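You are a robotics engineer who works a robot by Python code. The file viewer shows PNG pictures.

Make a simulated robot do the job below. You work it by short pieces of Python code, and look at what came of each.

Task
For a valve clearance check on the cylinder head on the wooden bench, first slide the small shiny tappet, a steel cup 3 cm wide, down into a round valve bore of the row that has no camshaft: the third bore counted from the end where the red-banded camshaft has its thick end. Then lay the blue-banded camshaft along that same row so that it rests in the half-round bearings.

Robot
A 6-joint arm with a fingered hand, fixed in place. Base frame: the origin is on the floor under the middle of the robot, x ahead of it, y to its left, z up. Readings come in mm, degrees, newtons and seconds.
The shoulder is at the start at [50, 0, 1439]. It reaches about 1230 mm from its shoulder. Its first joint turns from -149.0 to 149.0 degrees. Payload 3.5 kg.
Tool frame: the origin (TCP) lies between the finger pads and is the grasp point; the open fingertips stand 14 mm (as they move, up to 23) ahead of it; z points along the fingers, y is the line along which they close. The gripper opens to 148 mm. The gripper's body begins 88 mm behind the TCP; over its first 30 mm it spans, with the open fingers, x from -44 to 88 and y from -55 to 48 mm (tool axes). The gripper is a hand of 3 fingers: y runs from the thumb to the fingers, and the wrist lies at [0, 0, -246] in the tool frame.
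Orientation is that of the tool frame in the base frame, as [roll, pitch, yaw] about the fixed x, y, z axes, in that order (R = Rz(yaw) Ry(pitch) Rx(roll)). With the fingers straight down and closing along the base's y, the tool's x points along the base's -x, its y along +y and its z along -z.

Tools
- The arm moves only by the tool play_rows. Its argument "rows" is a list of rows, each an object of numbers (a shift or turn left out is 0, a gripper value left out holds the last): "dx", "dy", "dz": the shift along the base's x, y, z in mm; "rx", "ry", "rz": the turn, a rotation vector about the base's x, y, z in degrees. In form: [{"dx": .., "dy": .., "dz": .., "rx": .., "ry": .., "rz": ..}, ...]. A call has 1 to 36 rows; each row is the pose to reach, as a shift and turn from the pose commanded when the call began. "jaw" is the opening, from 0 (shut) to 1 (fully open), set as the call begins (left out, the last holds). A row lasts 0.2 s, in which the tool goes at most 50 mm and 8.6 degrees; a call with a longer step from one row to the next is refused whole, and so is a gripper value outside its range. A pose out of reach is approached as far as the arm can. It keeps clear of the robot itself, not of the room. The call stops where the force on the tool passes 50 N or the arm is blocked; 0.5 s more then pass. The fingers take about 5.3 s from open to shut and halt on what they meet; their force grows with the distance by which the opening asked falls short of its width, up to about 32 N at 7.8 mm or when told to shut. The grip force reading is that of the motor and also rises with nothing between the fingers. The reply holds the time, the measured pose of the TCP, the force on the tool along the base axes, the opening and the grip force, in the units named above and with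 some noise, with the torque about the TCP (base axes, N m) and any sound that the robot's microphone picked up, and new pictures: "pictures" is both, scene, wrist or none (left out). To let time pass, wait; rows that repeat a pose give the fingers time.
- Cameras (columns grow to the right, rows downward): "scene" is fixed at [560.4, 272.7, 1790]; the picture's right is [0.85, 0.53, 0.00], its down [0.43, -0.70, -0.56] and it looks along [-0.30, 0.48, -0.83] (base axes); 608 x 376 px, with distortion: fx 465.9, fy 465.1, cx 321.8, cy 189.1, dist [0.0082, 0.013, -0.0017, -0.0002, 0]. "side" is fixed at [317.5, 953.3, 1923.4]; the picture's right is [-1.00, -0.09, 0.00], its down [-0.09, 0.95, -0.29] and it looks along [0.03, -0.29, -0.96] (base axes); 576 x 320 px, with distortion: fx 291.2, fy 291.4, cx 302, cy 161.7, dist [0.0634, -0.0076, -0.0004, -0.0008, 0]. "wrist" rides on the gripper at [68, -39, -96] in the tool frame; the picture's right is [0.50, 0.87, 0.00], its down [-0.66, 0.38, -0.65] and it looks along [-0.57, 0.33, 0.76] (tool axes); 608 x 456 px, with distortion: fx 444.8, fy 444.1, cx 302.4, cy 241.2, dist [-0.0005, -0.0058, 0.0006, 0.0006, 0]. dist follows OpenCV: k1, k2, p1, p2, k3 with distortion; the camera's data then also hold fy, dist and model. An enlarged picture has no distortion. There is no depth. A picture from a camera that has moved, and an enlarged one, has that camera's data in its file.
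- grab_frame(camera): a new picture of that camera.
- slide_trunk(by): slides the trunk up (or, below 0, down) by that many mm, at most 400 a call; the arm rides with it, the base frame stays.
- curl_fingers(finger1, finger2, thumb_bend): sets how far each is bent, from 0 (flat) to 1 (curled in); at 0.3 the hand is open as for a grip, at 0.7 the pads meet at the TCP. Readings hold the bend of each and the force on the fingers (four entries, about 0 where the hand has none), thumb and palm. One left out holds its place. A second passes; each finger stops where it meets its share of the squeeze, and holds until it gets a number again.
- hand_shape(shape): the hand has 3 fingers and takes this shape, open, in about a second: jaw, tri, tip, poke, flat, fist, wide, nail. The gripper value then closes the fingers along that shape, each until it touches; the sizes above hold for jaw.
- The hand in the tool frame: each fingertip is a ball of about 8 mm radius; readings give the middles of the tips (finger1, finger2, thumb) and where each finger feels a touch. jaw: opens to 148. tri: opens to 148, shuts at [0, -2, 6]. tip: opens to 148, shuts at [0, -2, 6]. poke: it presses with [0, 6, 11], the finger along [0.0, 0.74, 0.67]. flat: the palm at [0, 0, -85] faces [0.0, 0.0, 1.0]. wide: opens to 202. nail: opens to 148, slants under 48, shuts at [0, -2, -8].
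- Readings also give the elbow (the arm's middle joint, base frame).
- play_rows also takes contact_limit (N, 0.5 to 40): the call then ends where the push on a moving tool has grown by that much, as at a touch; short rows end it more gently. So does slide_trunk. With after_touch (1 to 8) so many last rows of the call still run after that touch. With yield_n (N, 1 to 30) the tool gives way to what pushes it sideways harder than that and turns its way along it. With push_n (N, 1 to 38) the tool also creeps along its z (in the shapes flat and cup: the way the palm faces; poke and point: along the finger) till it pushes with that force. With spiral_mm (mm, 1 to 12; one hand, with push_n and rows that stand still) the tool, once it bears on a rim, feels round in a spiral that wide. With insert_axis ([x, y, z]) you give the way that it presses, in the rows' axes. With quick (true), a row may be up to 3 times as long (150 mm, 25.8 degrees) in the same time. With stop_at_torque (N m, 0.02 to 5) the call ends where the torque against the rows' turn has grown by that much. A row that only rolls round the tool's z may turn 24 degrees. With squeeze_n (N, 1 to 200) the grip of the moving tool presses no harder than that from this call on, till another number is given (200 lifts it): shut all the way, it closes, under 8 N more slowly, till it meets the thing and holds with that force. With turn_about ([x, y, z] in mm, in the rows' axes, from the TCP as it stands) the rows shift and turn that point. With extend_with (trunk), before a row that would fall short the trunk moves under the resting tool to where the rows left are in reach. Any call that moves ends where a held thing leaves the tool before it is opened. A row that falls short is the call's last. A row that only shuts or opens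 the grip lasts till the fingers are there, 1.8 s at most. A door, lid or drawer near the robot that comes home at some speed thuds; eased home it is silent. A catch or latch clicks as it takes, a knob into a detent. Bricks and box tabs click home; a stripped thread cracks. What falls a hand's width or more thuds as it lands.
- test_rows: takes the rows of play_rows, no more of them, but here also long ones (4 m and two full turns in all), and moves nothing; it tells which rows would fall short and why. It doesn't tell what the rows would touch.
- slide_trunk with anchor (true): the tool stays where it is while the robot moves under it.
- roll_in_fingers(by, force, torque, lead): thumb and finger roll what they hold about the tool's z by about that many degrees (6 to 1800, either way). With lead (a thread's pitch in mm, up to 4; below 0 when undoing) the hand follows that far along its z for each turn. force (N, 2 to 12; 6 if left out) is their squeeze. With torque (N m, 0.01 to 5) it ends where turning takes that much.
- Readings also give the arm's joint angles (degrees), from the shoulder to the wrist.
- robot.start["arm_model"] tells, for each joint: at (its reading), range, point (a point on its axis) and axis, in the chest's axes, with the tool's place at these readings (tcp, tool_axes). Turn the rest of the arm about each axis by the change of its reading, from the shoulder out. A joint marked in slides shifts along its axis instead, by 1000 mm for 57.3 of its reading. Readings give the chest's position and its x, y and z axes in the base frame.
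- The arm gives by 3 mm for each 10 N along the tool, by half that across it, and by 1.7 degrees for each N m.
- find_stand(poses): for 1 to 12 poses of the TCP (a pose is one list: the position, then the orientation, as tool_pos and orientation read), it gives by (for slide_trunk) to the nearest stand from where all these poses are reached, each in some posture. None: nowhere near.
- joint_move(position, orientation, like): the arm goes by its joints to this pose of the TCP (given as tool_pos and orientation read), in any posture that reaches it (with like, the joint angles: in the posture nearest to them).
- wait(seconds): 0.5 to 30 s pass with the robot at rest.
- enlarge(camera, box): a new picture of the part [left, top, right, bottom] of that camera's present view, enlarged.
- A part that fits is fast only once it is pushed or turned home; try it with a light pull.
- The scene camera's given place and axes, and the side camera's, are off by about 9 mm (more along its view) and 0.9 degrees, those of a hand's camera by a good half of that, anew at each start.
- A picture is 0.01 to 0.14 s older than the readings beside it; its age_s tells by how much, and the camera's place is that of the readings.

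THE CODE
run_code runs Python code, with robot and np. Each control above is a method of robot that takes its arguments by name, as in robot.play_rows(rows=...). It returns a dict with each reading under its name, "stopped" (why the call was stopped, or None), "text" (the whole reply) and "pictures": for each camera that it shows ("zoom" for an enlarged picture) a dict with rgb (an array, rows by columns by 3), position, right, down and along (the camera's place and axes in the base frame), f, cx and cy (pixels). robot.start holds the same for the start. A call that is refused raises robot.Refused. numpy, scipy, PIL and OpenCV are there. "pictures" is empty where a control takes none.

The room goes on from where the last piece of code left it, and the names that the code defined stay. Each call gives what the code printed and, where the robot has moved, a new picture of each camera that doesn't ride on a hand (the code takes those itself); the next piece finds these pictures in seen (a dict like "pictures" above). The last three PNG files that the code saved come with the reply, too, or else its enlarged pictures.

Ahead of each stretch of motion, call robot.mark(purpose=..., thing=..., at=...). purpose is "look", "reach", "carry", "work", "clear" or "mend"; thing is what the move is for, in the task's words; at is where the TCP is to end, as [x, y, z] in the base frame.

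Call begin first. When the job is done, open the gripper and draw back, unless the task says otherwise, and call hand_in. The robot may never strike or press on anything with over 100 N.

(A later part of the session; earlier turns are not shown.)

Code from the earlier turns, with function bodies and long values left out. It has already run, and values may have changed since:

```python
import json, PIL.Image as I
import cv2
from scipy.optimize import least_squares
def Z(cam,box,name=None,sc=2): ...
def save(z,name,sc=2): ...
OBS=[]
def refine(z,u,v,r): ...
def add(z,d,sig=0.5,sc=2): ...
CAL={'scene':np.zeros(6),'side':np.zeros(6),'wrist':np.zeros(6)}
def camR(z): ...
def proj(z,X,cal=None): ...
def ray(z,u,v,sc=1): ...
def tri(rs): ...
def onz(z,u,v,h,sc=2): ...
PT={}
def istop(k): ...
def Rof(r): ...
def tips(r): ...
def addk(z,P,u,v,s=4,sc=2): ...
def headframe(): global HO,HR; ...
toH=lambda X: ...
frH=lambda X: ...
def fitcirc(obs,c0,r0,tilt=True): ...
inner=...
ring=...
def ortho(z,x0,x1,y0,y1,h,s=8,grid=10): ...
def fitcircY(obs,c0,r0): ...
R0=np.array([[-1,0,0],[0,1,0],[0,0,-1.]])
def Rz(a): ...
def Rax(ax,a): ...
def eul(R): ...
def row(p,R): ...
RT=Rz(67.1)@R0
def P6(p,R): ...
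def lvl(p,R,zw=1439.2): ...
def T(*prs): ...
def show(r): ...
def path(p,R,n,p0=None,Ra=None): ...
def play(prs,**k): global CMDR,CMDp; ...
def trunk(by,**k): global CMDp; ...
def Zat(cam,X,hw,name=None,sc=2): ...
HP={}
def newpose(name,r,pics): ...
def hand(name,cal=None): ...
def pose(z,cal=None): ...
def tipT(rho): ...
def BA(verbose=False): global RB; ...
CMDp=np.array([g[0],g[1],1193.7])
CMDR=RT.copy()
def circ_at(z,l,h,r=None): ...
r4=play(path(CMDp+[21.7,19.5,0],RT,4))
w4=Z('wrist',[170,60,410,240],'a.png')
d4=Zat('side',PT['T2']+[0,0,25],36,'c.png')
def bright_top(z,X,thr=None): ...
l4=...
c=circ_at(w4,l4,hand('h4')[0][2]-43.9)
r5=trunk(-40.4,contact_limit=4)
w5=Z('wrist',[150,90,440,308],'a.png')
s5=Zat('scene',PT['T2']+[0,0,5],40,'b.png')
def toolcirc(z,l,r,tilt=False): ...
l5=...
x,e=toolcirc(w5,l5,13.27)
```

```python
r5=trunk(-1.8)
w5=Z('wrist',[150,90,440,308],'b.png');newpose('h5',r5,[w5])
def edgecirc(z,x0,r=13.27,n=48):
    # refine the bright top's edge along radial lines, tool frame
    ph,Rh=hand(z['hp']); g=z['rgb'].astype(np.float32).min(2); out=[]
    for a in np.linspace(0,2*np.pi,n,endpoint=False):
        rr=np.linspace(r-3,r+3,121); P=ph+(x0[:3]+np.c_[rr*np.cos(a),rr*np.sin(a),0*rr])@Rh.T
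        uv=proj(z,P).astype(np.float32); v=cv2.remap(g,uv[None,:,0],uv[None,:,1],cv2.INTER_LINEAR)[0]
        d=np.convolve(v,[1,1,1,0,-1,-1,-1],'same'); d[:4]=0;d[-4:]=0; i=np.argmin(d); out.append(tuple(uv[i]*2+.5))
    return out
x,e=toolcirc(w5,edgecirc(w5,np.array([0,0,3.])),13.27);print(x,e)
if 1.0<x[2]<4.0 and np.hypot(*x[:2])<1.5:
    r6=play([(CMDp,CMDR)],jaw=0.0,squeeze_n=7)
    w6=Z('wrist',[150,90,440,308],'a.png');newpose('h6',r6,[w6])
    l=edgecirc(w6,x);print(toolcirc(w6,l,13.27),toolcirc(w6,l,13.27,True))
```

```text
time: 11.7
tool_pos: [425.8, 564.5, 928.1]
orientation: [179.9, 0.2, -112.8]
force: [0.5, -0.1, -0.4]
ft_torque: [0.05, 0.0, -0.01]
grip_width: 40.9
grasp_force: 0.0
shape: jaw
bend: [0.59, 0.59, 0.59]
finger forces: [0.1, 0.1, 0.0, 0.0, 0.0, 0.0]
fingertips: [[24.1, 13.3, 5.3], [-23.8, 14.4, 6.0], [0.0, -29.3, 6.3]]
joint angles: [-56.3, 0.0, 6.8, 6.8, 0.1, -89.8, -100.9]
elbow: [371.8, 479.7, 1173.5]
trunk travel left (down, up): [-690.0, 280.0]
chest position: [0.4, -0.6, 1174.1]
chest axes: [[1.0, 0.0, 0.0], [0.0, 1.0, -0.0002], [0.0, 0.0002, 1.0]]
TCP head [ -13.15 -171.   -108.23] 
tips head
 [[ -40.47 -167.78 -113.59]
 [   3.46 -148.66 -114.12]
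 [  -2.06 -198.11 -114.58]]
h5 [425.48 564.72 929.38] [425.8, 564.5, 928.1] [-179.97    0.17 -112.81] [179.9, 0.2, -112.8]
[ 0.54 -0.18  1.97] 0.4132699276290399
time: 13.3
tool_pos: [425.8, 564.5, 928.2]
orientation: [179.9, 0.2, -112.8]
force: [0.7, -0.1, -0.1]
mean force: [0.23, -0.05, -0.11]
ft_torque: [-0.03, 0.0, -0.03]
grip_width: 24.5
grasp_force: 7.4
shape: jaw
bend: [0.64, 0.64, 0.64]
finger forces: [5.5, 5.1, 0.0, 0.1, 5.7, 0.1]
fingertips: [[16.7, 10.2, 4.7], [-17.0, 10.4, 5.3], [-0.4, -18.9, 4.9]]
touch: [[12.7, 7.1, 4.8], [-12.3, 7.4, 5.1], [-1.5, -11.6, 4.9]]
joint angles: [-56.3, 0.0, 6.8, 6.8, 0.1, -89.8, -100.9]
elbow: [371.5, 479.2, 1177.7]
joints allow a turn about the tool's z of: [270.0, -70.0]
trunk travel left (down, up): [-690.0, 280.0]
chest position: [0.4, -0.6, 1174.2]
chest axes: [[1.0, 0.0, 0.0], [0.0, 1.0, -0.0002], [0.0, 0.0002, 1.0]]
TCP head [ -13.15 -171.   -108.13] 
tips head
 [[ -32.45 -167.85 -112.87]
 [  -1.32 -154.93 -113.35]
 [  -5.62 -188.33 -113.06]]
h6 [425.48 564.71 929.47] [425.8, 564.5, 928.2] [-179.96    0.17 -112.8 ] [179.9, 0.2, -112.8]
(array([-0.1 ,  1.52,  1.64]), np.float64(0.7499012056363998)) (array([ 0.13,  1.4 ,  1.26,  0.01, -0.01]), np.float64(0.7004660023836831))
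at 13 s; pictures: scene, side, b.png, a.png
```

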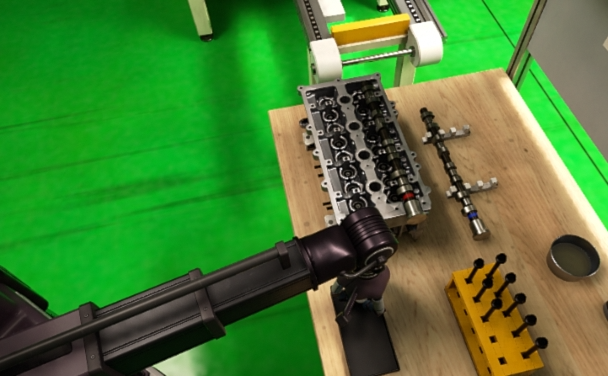

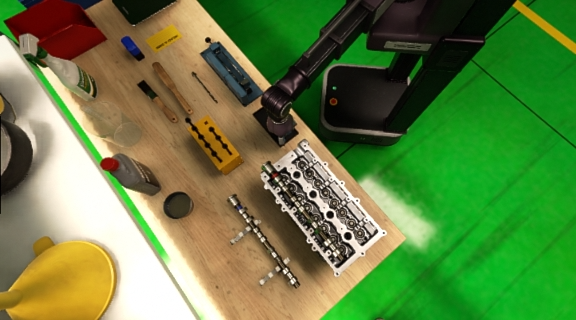

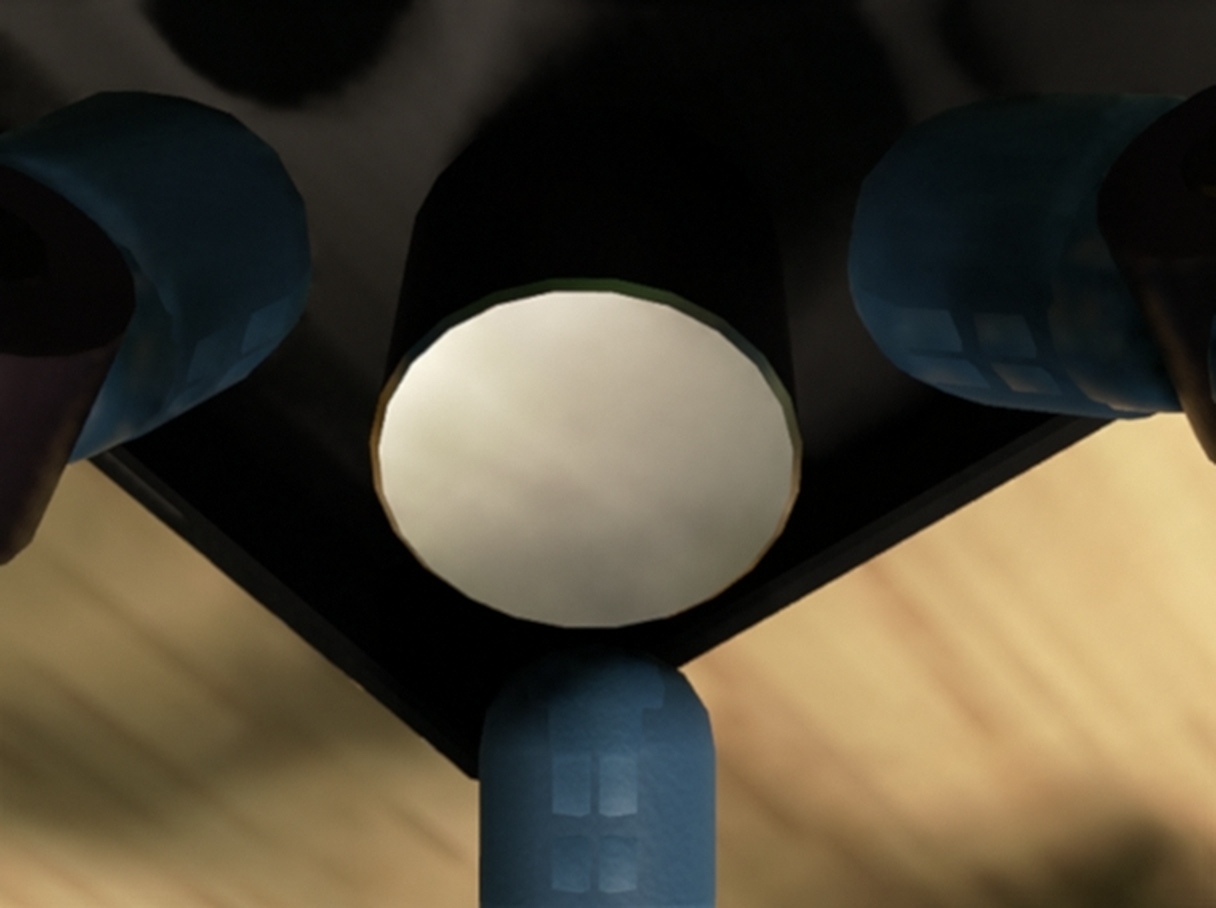

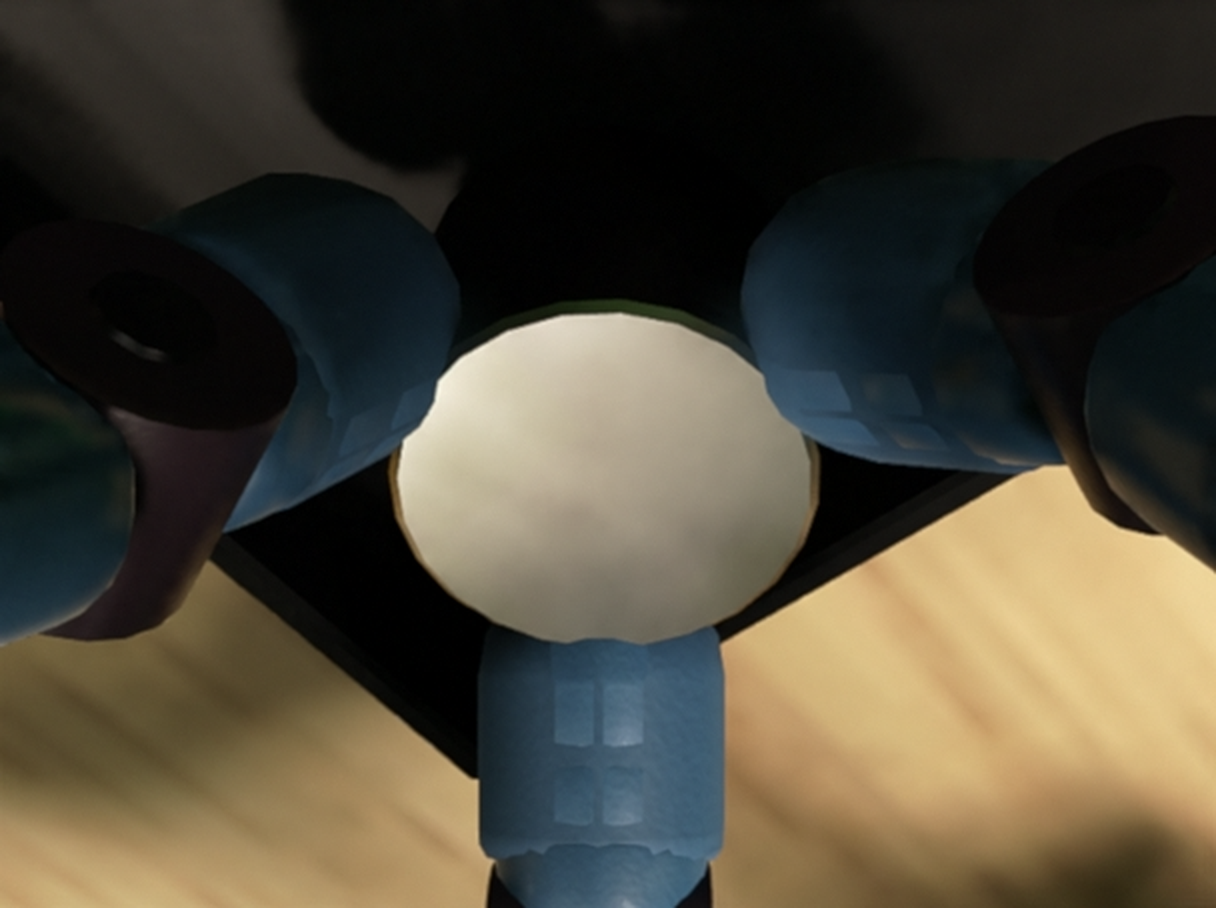

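```python
x=fitcirc(inner,[18,61,-18],15,False)[0]; x2=fitcirc(ring,[18,61,-28],12,False)[0]; print(x,x2,toH(PT['V3']))
BH=np.array([(x[0]+x2[0])/2,(x[1]+x2[1])/2,x[2]]); B=frH(BH)
RB3=Rz(63.2)@R0
tT=np.array([-0.2,1.2,2.2])
tgt=B-RB3@tT
robot.mark(purpose='carry',thing='tappet',at=[float(tgt[0]),float(tgt[1]),float(HO[2]+9)])
r7=trunk(148)
if min(r7['finger forces'][i] for i in (0,1,4))>2:
    r8=play(path(np.array([tgt[0]+0.5,tgt[1],CMDp[2]]),RB3,12))
    w8=Z('wrist',[0,0,608,456],'a.png');w8a=Z('wrist',[150,90,440,308]);w8b=Z('wrist',[150,0,440,218],'b.png');s8=Zat('scene',B+[0,0,25],45,'c.png')
    newpose('h8',r8,[w8,w8a,w8b,s8])
    l=edgecirc(w8a,tT);print(toolcirc(w8a,l,13.27),toolcirc(w8a,l,13.27,True))
```

```text
[ 17.94  60.41 -21.05  14.66] [ 17.94  60.34 -28.4   10.74] [ 17.98  60.18 -25.66]
time: 15.5
tool_pos: [425.5, 563.9, 1078.3]
orientation: [179.9, 0.2, -112.8]
force: [0.2, -0.5, -0.1]
ft_torque: [0.0, -0.01, -0.01]
grip_width: 24.4
grasp_force: 6.6
shape: jaw
bend: [0.64, 0.64, 0.64]
finger forces: [5.6, 5.4, 0.1, 0.0, 5.7, 0.0]
fingertips: [[16.7, 10.2, 4.7], [-17.0, 10.4, 5.3], [-0.2, -17.6, 5.1]]
touch: [[13.5, 6.6, 5.8], [-12.2, 7.7, 5.0], [-0.6, -12.7, 5.1]]
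joint angles: [-56.2, 0.0, 6.8, 6.8, 0.1, -89.8, -101.0]
elbow: [369.0, 478.2, 1326.1]
trunk travel left (down, up): [-838.0, 132.0]
chest position: [-0.0, 0.1, 1323.4]
chest axes: [[1.0, 0.0, 0.0], [0.0, 1.0, -0.0002], [0.0, 0.0002, 1.0]]
TCP head [ -13.78 -171.21   41.97] 
tips head
 [[ -33.09 -168.07   37.23]
 [  -1.96 -155.15   36.75]
 [  -6.93 -187.42   36.84]]
time: 18.2
tool_pos: [285.0, 748.7, 1076.9]
orientation: [-179.8, 0.1, -116.9]
force: [-0.2, 0.5, -0.2]
ft_torque: [0.01, -0.01, 0.01]
grip_width: 24.4
grasp_force: 6.7
shape: jaw
bend: [0.64, 0.64, 0.64]
finger forces: [5.7, 5.5, 0.0, 0.0, 5.8, 0.0]
fingertips: [[16.7, 10.2, 4.7], [-17.0, 10.4, 5.3], [-0.2, -17.6, 5.1]]
touch: [[13.5, 7.2, 4.7], [-12.7, 6.8, 4.9], [-0.2, -12.0, 5.9]]
joint angles: [-72.6, 0.0, 9.9, 9.9, -0.2, -89.9, -80.6]
elbow: [254.6, 653.0, 1321.3]
joints allow a turn about the tool's z of: [250.0, -90.0]
trunk travel left (down, up): [-838.0, 132.0]
chest position: [-0.1, 0.2, 1323.1]
chest axes: [[1.0, 0.0, 0.0], [0.0, 1.0, -0.0002], [0.0, 0.0002, 1.0]]
TCP head [17.53 58.81 40.57] 
tips head
 [[-1.5  63.3  35.81]
 [30.47 73.96 35.26]
 [23.2  42.13 35.53]]
h8 [ 285.83  749.32 1078.25] [285.0, 748.7, 1076.9] [-179.79    0.08 -116.79] [-179.8, 0.1, -116.9]
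(array([-0.38,  1.55,  2.13]), np.float64(0.6930315332844277)) (array([-0.54,  1.64,  2.39, -0.01,  0.  ]), np.float64(0.7246994844013717))
at 18 s; pictures: scene, side, a.png, b.png, c.png
```

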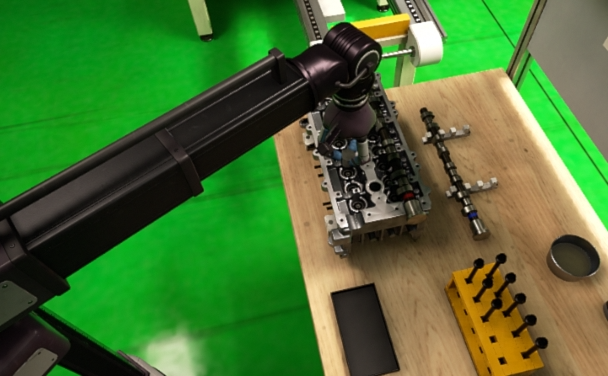

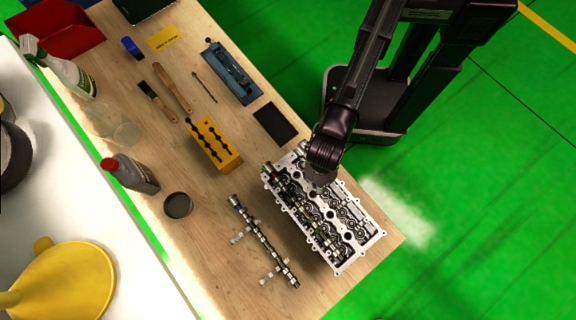

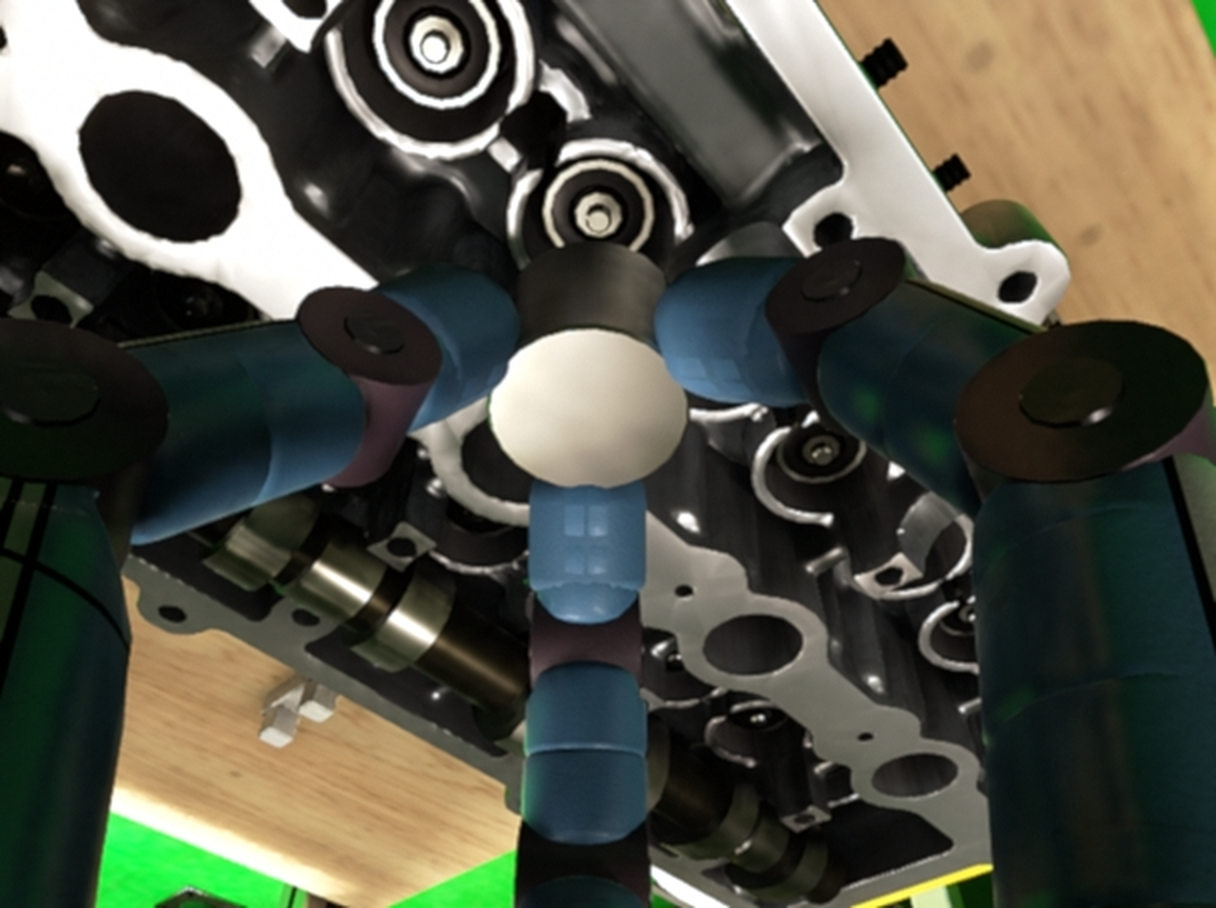

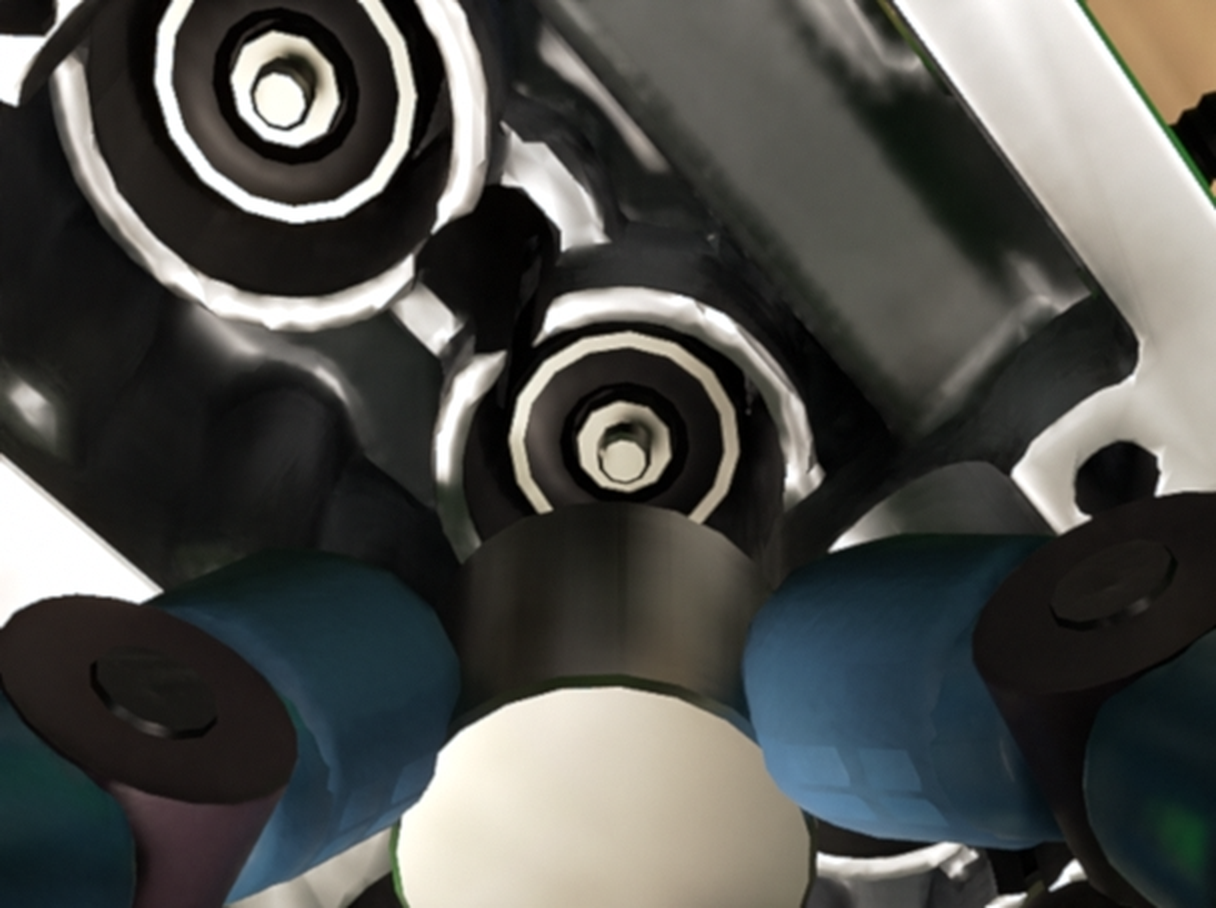

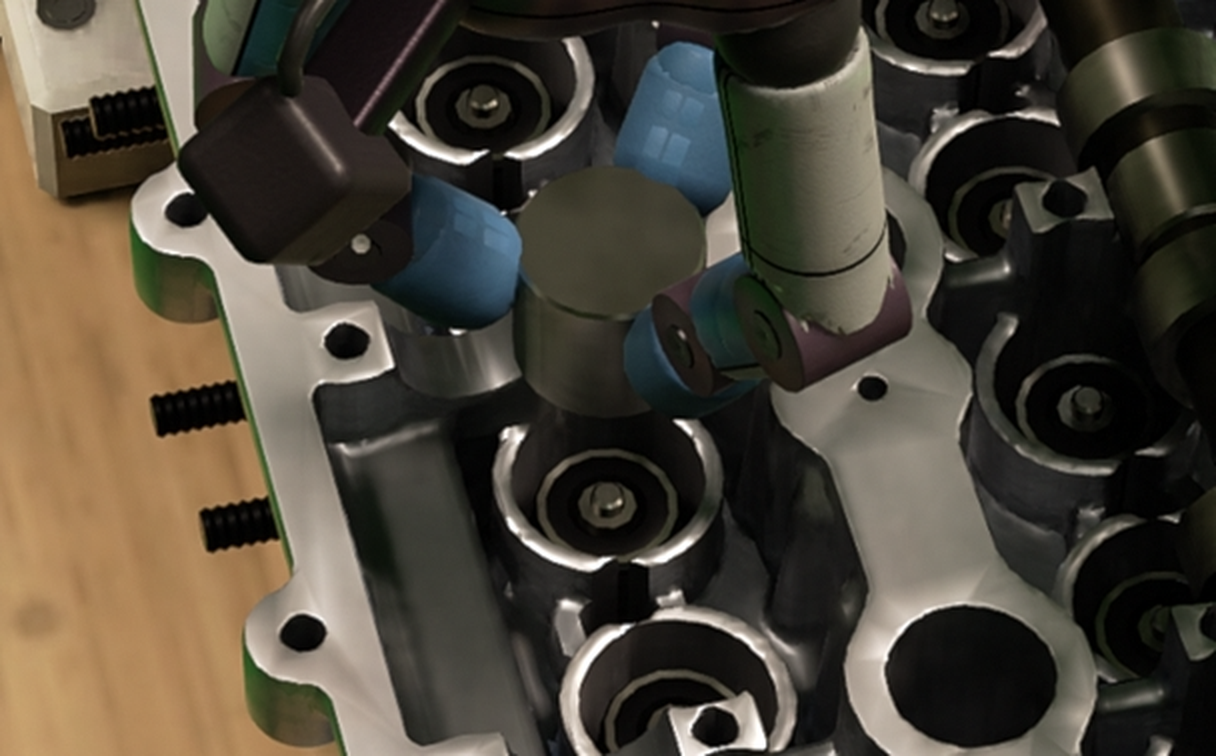

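```python
add(w8,dict(P1=(161,165),E2=(1017,287),m2=(684,591),P3=(753,646),P4=(914,775),m3=(865,736),L3i=(888,577),R2i=(401,546),R2o=(306,617),F2=(171,613),R4i=(806,818),V5=(821,455)),0.6)
add(w8b,dict(V2=(280,99),V3=(623,461),L2o=(1117,482)),1.2)
# perspective: use the fitted circle centre for the near plug hole
OBS[:]=[o for o in OBS if not(o[0] is w8 and o[1]=='P1')]
c=circ_at(w8,[(79,135),(100,100),(140,90),(190,106),(230,150),(242,195),(220,235),(180,241),(130,222),(88,180)],HO[2]);print(c)
OBS.append((w8,'P1',*proj(w8,frH(c[0])),.5))
BA()
def tappetfit(top,bot,x0,H=24.3,rt=13.27,rb=13.7,free=False):
    rt_=[ray(z,u,v,2)+(w,) for z,l,w in top for u,v in l]; rb_=[ray(z,u,v,2)+(w,) for z,l,w in bot for u,v in l]
    def f(x):
        c=frH(x[:3]); n=HR@np.array([x[3],x[4],1.]);n/=np.linalg.norm(n); 
        a,b,h=(x[5],x[6],x[7]) if free else (rt,rb,H); cb=c-n*h
        return [w*(np.linalg.norm(p+d*((c-p)@n)/(d@n)-c)-a) for p,d,w in rt_]+[w*(np.linalg.norm(p+d*((cb-p)@n)/(d@n)-cb)-b) for p,d,w in rb_]+[x[3]*5,x[4]*5]
    s=least_squares(f,list(x0)+[0,0]+([rt,rb,H] if free else []),loss='soft_l1',f_scale=.1); return s.x,np.abs(s.fun).max()
l=edgecirc(w8a,np.array([-.4,1.5,2.1]))
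top=[(w8a,l,1),(s8,[(609,166),(560,178),(528,207),(660,178),(693,207),(704,240),(610,312),(560,300),(532,277)],1)]
bot=[(w8b,[(620,502),(560,509),(500,533),(465,562),(680,512),(725,535),(755,563)],1),(s8,[(607,416),(560,406),(528,382),(645,411)],1)]
np.set_printoptions(precision=3)
print(tappetfit(top,bot,[18,60,39]),tappetfit(top,bot,[18,60,39],free=True))
inner2=inner+[(w8b,[(463,460),(475,410),(500,372),(560,332),(625,322),(700,338),(755,385),(785,450),(785,495),(470,520)])]
ring2=ring+[(w8b,[(509,440),(535,368),(630,333),(712,372),(739,445),(722,497),(528,497)])]
print(fitcirc(inner2,[18,61,-18],15,False),fitcirc(ring2,[18,61,-28],12,False))
print(toH(hand('h8')[0]),toH(hand('h8')[0]+hand('h8')[1]@[-.4,1.5,2.1]))
```

```text
(array([55.75,  1.77,  0.  ]), array([12.07]), np.float64(0.27678784231256515))
h0 [ 0.2   0.15 -0.24 -0.02  0.02 -0.03]
h1 [-0.72  0.56 -0.42  0.01  0.01 -0.04]
h3 [ 0.33  0.23 -0.01  0.01 -0.    0.  ]
h4 [-0. -0. -0.  0. -0.  0.]
h5 [ 0.  0. -0. -0. -0. -0.]
h6 [ 0. -0.  0. -0.  0.  0.]
h8 [ 0.15 -1.33  0.84  0.03  0.01  0.05]
rms 0.5073858116300207 {'scene': array([-8.46, -0.16, -0.03, -1.04, -1.76,  0.29]), 'side': array([ 2.39, -1.82,  5.11, -0.71, -0.1 , -0.42]), 'wrist': array([ 4.09,  4.73,  6.04, -0.19, -0.32,  0.04])} ball 8.862369896957532 sd wrist [0.25 0.25 0.4  0.08 0.09 0.09]
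T [402.68 544.9  928.37] [ -43.73 -169.04 -107.39] [0.42 0.42 0.68]
V3 [ 284.12  750.92 1009.98] [ 18.08  60.49 -25.78] [0.38 0.49 0.56]
L4o [ 133.18  851.15 1035.83] [-17.8  238.08   0.07] [0.58 0.67 0.54]
S1a [474.51 883.47 930.54] [ 246.44   19.61 -105.22] [0.67 0.78 0.84]
(array([16.454, 58.443, 41.001, -0.003, -0.004]), np.float64(0.7370165317822774)) (array([16.637, 58.646, 40.665, -0.006, -0.007, 13.31 , 13.716, 24.754]), np.float64(0.7889292179286063))
(array([ 17.963,  60.644, -21.089,  14.702]), np.float64(0.6376376637863004)) (array([ 17.966,  60.525, -28.459,  10.76 ]), np.float64(0.4031111178709512))
[16.809 57.165 42.651] [16.726 58.709 40.547]
at 18 s; pictures: none, as the robot has not moved
```

```python
for k,uv in dict(L2o=(346,340),m1=(872,387),E1=(302,633),V3=(608,499),P1=(971,673),R2i=(1065,199)).items(): print(k,proj(s8,PT[k])*2+.5-uv)
for o in OBS:
    if o[0].get('hp')=='h8': print(o[1],proj(o[0],PT[o[1]])-o[2:4])
def overlay(z,circs,name,sc=2):
    im=cv2.resize(z['rgb'],None,fx=sc,fy=sc,interpolation=cv2.INTER_CUBIC); im=(255*(im/255.)**.7).astype(np.uint8)
    for c,r,col in circs:
        a=np.linspace(0,2*np.pi,60); P=frH(np.array(c)+np.c_[r*np.cos(a),r*np.sin(a),0*a])
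        for u,v in (proj(z,P)+.5)*sc-.5: cv2.circle(im,(int(round(u)),int(round(v))),1,col,-1)
    I.fromarray(im).save(name)
x=tappetfit(top,bot,[18,60,39],free=True)[0]
cs=[(x[:3],13.3,(255,0,0)),(x[:3]-[0,0,24.6],13.7,(255,0,0)),([17.97,60.58,-21.1],14.7,(0,255,0)),([17.97,60.58,-28.45],10.76,(0,255,0))]
overlay(w8b,cs,'a.png');overlay(s8,cs,'b.png')
```

```text
L2o [ 0.633 -0.195]
m1 [0.04  0.633]
E1 [-0.223 -1.502]
V3 [ 0.237 -4.683]
P1 [-0.619  1.51 ]
R2i [0.165 0.599]
E2 [0.245 0.33 ]
m2 [-0.134 -0.163]
P3 [-0.001 -0.072]
P4 [0.042 0.077]
m3 [-0.169  0.235]
L3i [ 0.428 -0.171]
R2i [0.079 0.399]
R2o [-0.03   0.173]
F2 [0.422 0.207]
R4i [-0.251  0.366]
V5 [0.272 0.057]
V2 [ 0.243 -1.086]
V3 [-0.785 -1.918]
L2o [-0.806 -0.253]
P1 [-0.108  0.16 ]
at 18 s; pictures: a.png, b.png
```

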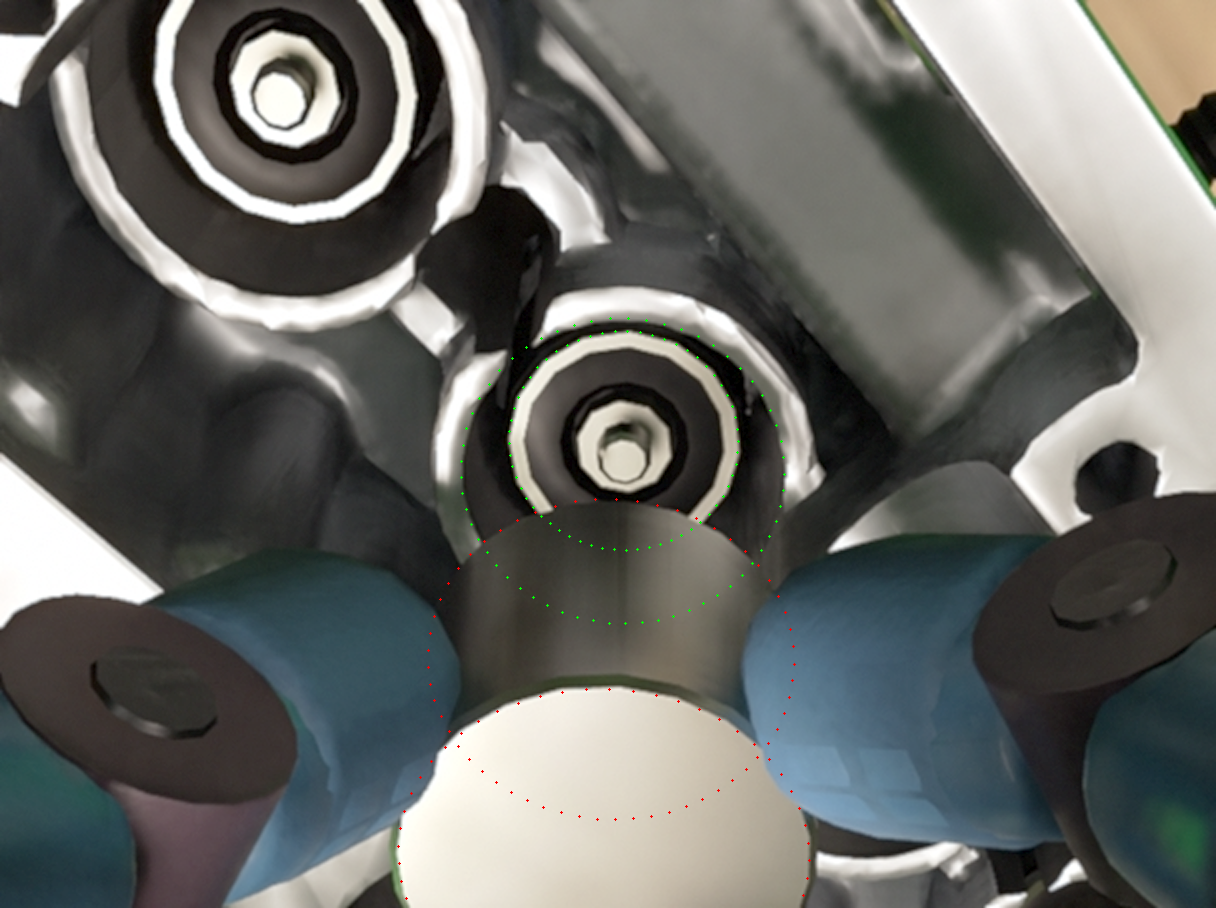

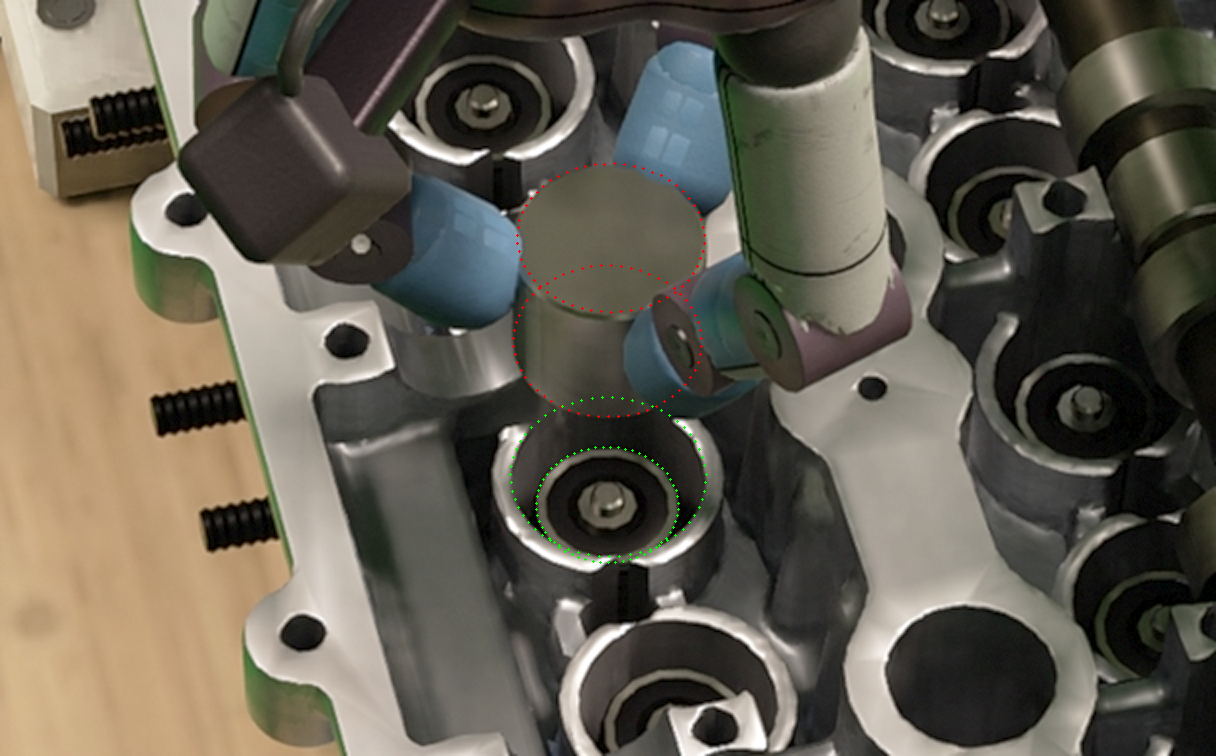

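```python
BH=np.array([17.97,60.58,-21.1])
r9=play(path(CMDp+HR@[1.3,1.85,0],RB3,2))
def shots(n,r):
    w=Z('wrist',[0,0,608,456]);wa=Z('wrist',[150,90,440,308]);wb=Z('wrist',[150,0,440,218]);s=Z('scene',[308,137,398,193])
    newpose(n,r,[w,wa,wb,s]);return w,wa,wb,s
w9,w9a,w9b,s9=shots('h9',r9)
def track(zref,znew,P,half=7,srch=4,s=6):
    # shift (head frame, on the point's level) of a patch between two views
    def patch(z,hw):
        g=np.arange(-hw*s,hw*s+1)/s;X,Y=np.meshgrid(g,g)
        uv=proj(z,P+np.stack([X,Y,0*X],-1)@HR.T).astype(np.float32)
        return cv2.remap(cv2.cvtColor(z['rgb'],cv2.COLOR_RGB2GRAY).astype(np.float32),uv[...,0],uv[...,1],cv2.INTER_CUBIC)
    m=cv2.matchTemplate(patch(znew,half+srch),patch(zref,half),cv2.TM_CCOEFF_NORMED)
    j,i=np.unravel_index(m[1:-1,1:-1].argmax(),m[1:-1,1:-1].shape);j+=1;i+=1
    q=lambda a,b,c:0.5*(a-c)/(a-2*b+c)
    d=np.array([i+q(*m[j,i-1:i+2])-srch*s,j+q(*m[j-1:j+2,i])-srch*s,0])/s
    return proj(znew,P+HR@d),m[j,i]
def locate(zref,znew,pts,minq=.85):
    n=znew['hp']
    for it in range(2):
        ob=[(k,P)+track(zref,znew,P,hf) for k,P,hf in pts]; ob=[o for o in ob if o[3]>minq]
        f=lambda e:np.concatenate([(proj(znew,o[1],dict(CAL,**{n:e}))-o[2])/.3 for o in ob]+[e/[1.5,1.5,1.5,.1,.1,.1]])
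        s=least_squares(f,HP[n]['e'],loss='cauchy');HP[n]['e']=s.x
    print([(o[0],round(float(o[3]),2),round(float(np.linalg.norm(proj(znew,o[1])-o[2])),2)) for o in ob],s.x)
    print('hand',toH(hand(n)[0]),eul(hand(n)[1]))
pts=[(k,PT[k],hf) for k,hf in dict(V2=12,V3=5,E2=6,m2=6,P3=15,P4=15,P1=15,L3i=5,R2i=5,F2=6,R2o=5,V5=6).items()]
locate(w8,w9,pts)
p8,R8=hand('h8');tT=R8.T@(frH([16.6,58.6,40.75])-p8);bT=R8.T@(frH([16.7,58.75,16.1])-p8)
p9,R9=hand('h9');print(tT,toH(p9+R9@tT),toH(p9+R9@bT))
l=edgecirc(w9a,tT);print(toolcirc(w9a,l,13.27))
```

```text
time: 19.0
tool_pos: [284.2, 750.7, 1077.8]
orientation: [-179.9, 0.2, -116.9]
force: [0.2, -0.7, -0.3]
ft_torque: [-0.03, 0.01, 0.0]
grip_width: 24.4
grasp_force: 7.0
shape: jaw
bend: [0.64, 0.64, 0.64]
finger forces: [5.7, 5.5, 0.0, 0.0, 5.6, 0.1]
fingertips: [[16.7, 10.2, 4.7], [-17.0, 10.4, 5.3], [-0.2, -17.6, 5.1]]
touch: [[13.2, 7.4, 5.4], [-11.5, 8.1, 5.3], [0.2, -11.9, 4.4]]
joint angles: [-72.7, 0.0, 9.9, 9.9, -0.1, -89.8, -80.5]
elbow: [256.6, 656.5, 1328.3]
joints allow a turn about the tool's z of: [250.0, -90.0]
trunk travel left (down, up): [-838.0, 132.0]
chest position: [-0.1, 0.2, 1323.1]
chest axes: [[1.0, 0.0, 0.0001], [0.0, 1.0, -0.0002], [-0.0001, 0.0002, 1.0]]
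TCP head [17.98  60.269 42.043] 
tips head
 [[-1.045 64.771 37.267]
 [30.926 75.435 36.785]
 [23.66  43.6   36.975]]
h9 [ 285.388  751.685 1078.594] [284.2, 750.7, 1077.8] [-179.811    0.104 -116.842] [-179.9, 0.2, -116.9]
[('V2', 0.93, 0.18), ('V3', 1.0, 0.06), ('m2', 0.99, 0.09), ('P3', 0.99, 0.11), ('P4', 1.0, 0.01), ('P1', 1.0, 0.08), ('L3i', 0.99, 0.04), ('R2i', 0.97, 0.2), ('F2', 0.99, 0.09), ('R2o', 0.98, 0.12), ('V5', 0.96, 0.1)] [ 0.51  -0.648  0.269 -0.012  0.008  0.085]
hand [18.651 59.378 42.709] [-179.857    0.137 -116.786]
[-0.246  1.435  1.897] [18.442 60.815 40.809] [18.548 60.985 16.159]
(array([-0.136,  1.411,  1.74 ]), np.float64(0.6904487999442459))
at 19 s; pictures: scene, side, 128_zoom.png, 129_zoom.png, 130_zoom.png
```

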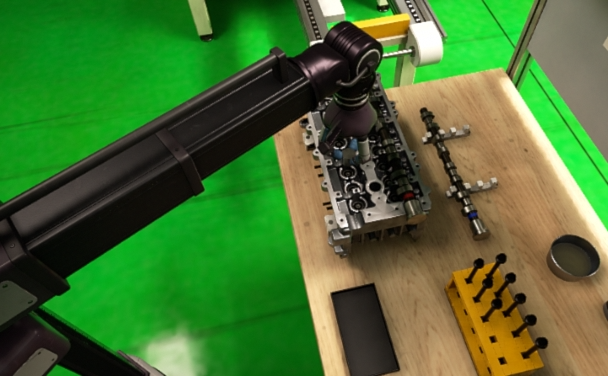

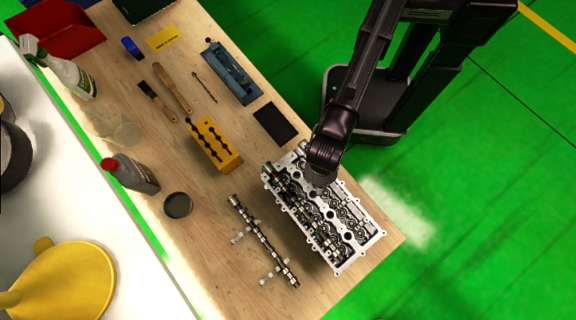

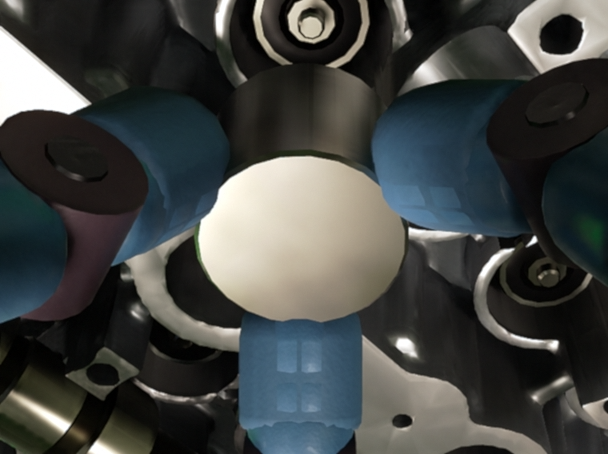

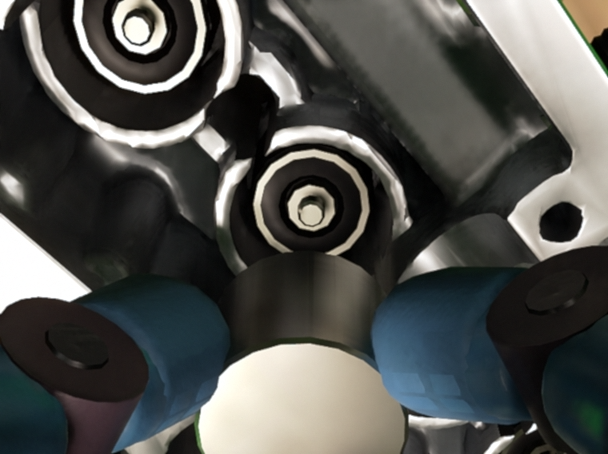

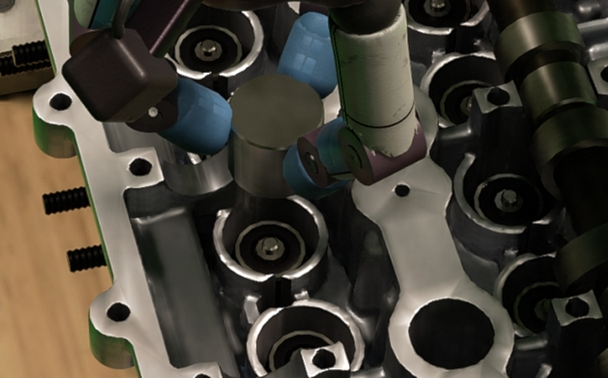

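```python
r10=trunk(-28.7,contact_limit=2.5)
w10,w10a,w10b,s10=shots('h10',r10)
locate(w8,w10,pts+[('L2o',PT['L2o'],4)],.75)
p,R=hand('h10');print(toH(p+R@tT),toH(p+R@bT))
l=edgecirc(w10a,tT);print(toolcirc(w10a,l,13.27))
cs=[(toH(p+R@tT),13.3,(255,0,0)),(toH(p+R@bT),13.7,(255,0,0)),(BH,14.7,(0,255,0))]
overlay(w10b,cs,'a.png');overlay(s10,cs,'b.png');save(w10,'c.png')
```

```text
time: 21.3
tool_pos: [286.0, 750.7, 1048.0]
orientation: [-179.9, 0.2, -116.9]
force: [-0.7, -0.1, -0.2]
ft_torque: [-0.02, 0.01, -0.05]
grip_width: 24.8
grasp_force: 7.1
shape: jaw
bend: [0.64, 0.64, 0.64]
finger forces: [6.3, 6.0, 0.1, 0.0, 6.0, 0.1]
fingertips: [[17.0, 10.8, 5.3], [-17.0, 10.4, 5.3], [-0.2, -17.6, 5.1]]
touch: [[12.5, 6.7, 5.5], [-11.9, 8.3, 5.0], [-0.4, -12.4, 4.6]]
joint angles: [-72.7, 0.0, 9.9, 9.9, -0.1, -89.8, -80.5]
elbow: [257.7, 656.2, 1290.5]
trunk travel left (down, up): [-809.0, 161.0]
chest position: [-0.2, 2.0, 1293.7]
chest axes: [[1.0, 0.0, 0.0], [0.0, 1.0, -0.0002], [0.0, 0.0002, 1.0]]
TCP head [19.253 58.997 12.243] 
tips head
 [[-0.241 63.975  6.865]
 [32.199 74.162  6.985]
 [24.933 42.328  7.175]]
h10 [ 285.863  752.753 1049.555] [286.0, 750.7, 1048.0] [-179.851    0.132 -116.778] [-179.9, 0.2, -116.9]
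[('V2', 0.86, 0.12), ('m2', 0.99, 0.08), ('P3', 0.98, 0.12), ('L3i', 0.94, 0.26), ('R2i', 0.9, 0.11), ('V5', 0.93, 0.16)] [-0.076 -0.969  0.793 -0.023  0.011  0.1  ]
hand [19.192 59.14  13.814] [-179.875    0.14  -116.739]
[18.982 60.577 11.915] [ 19.087  60.755 -12.735]
(array([0.306, 1.274, 0.655]), np.float64(2.0299901444592123))
at 21 s; pictures: scene, side, a.png, b.png, c.png
```

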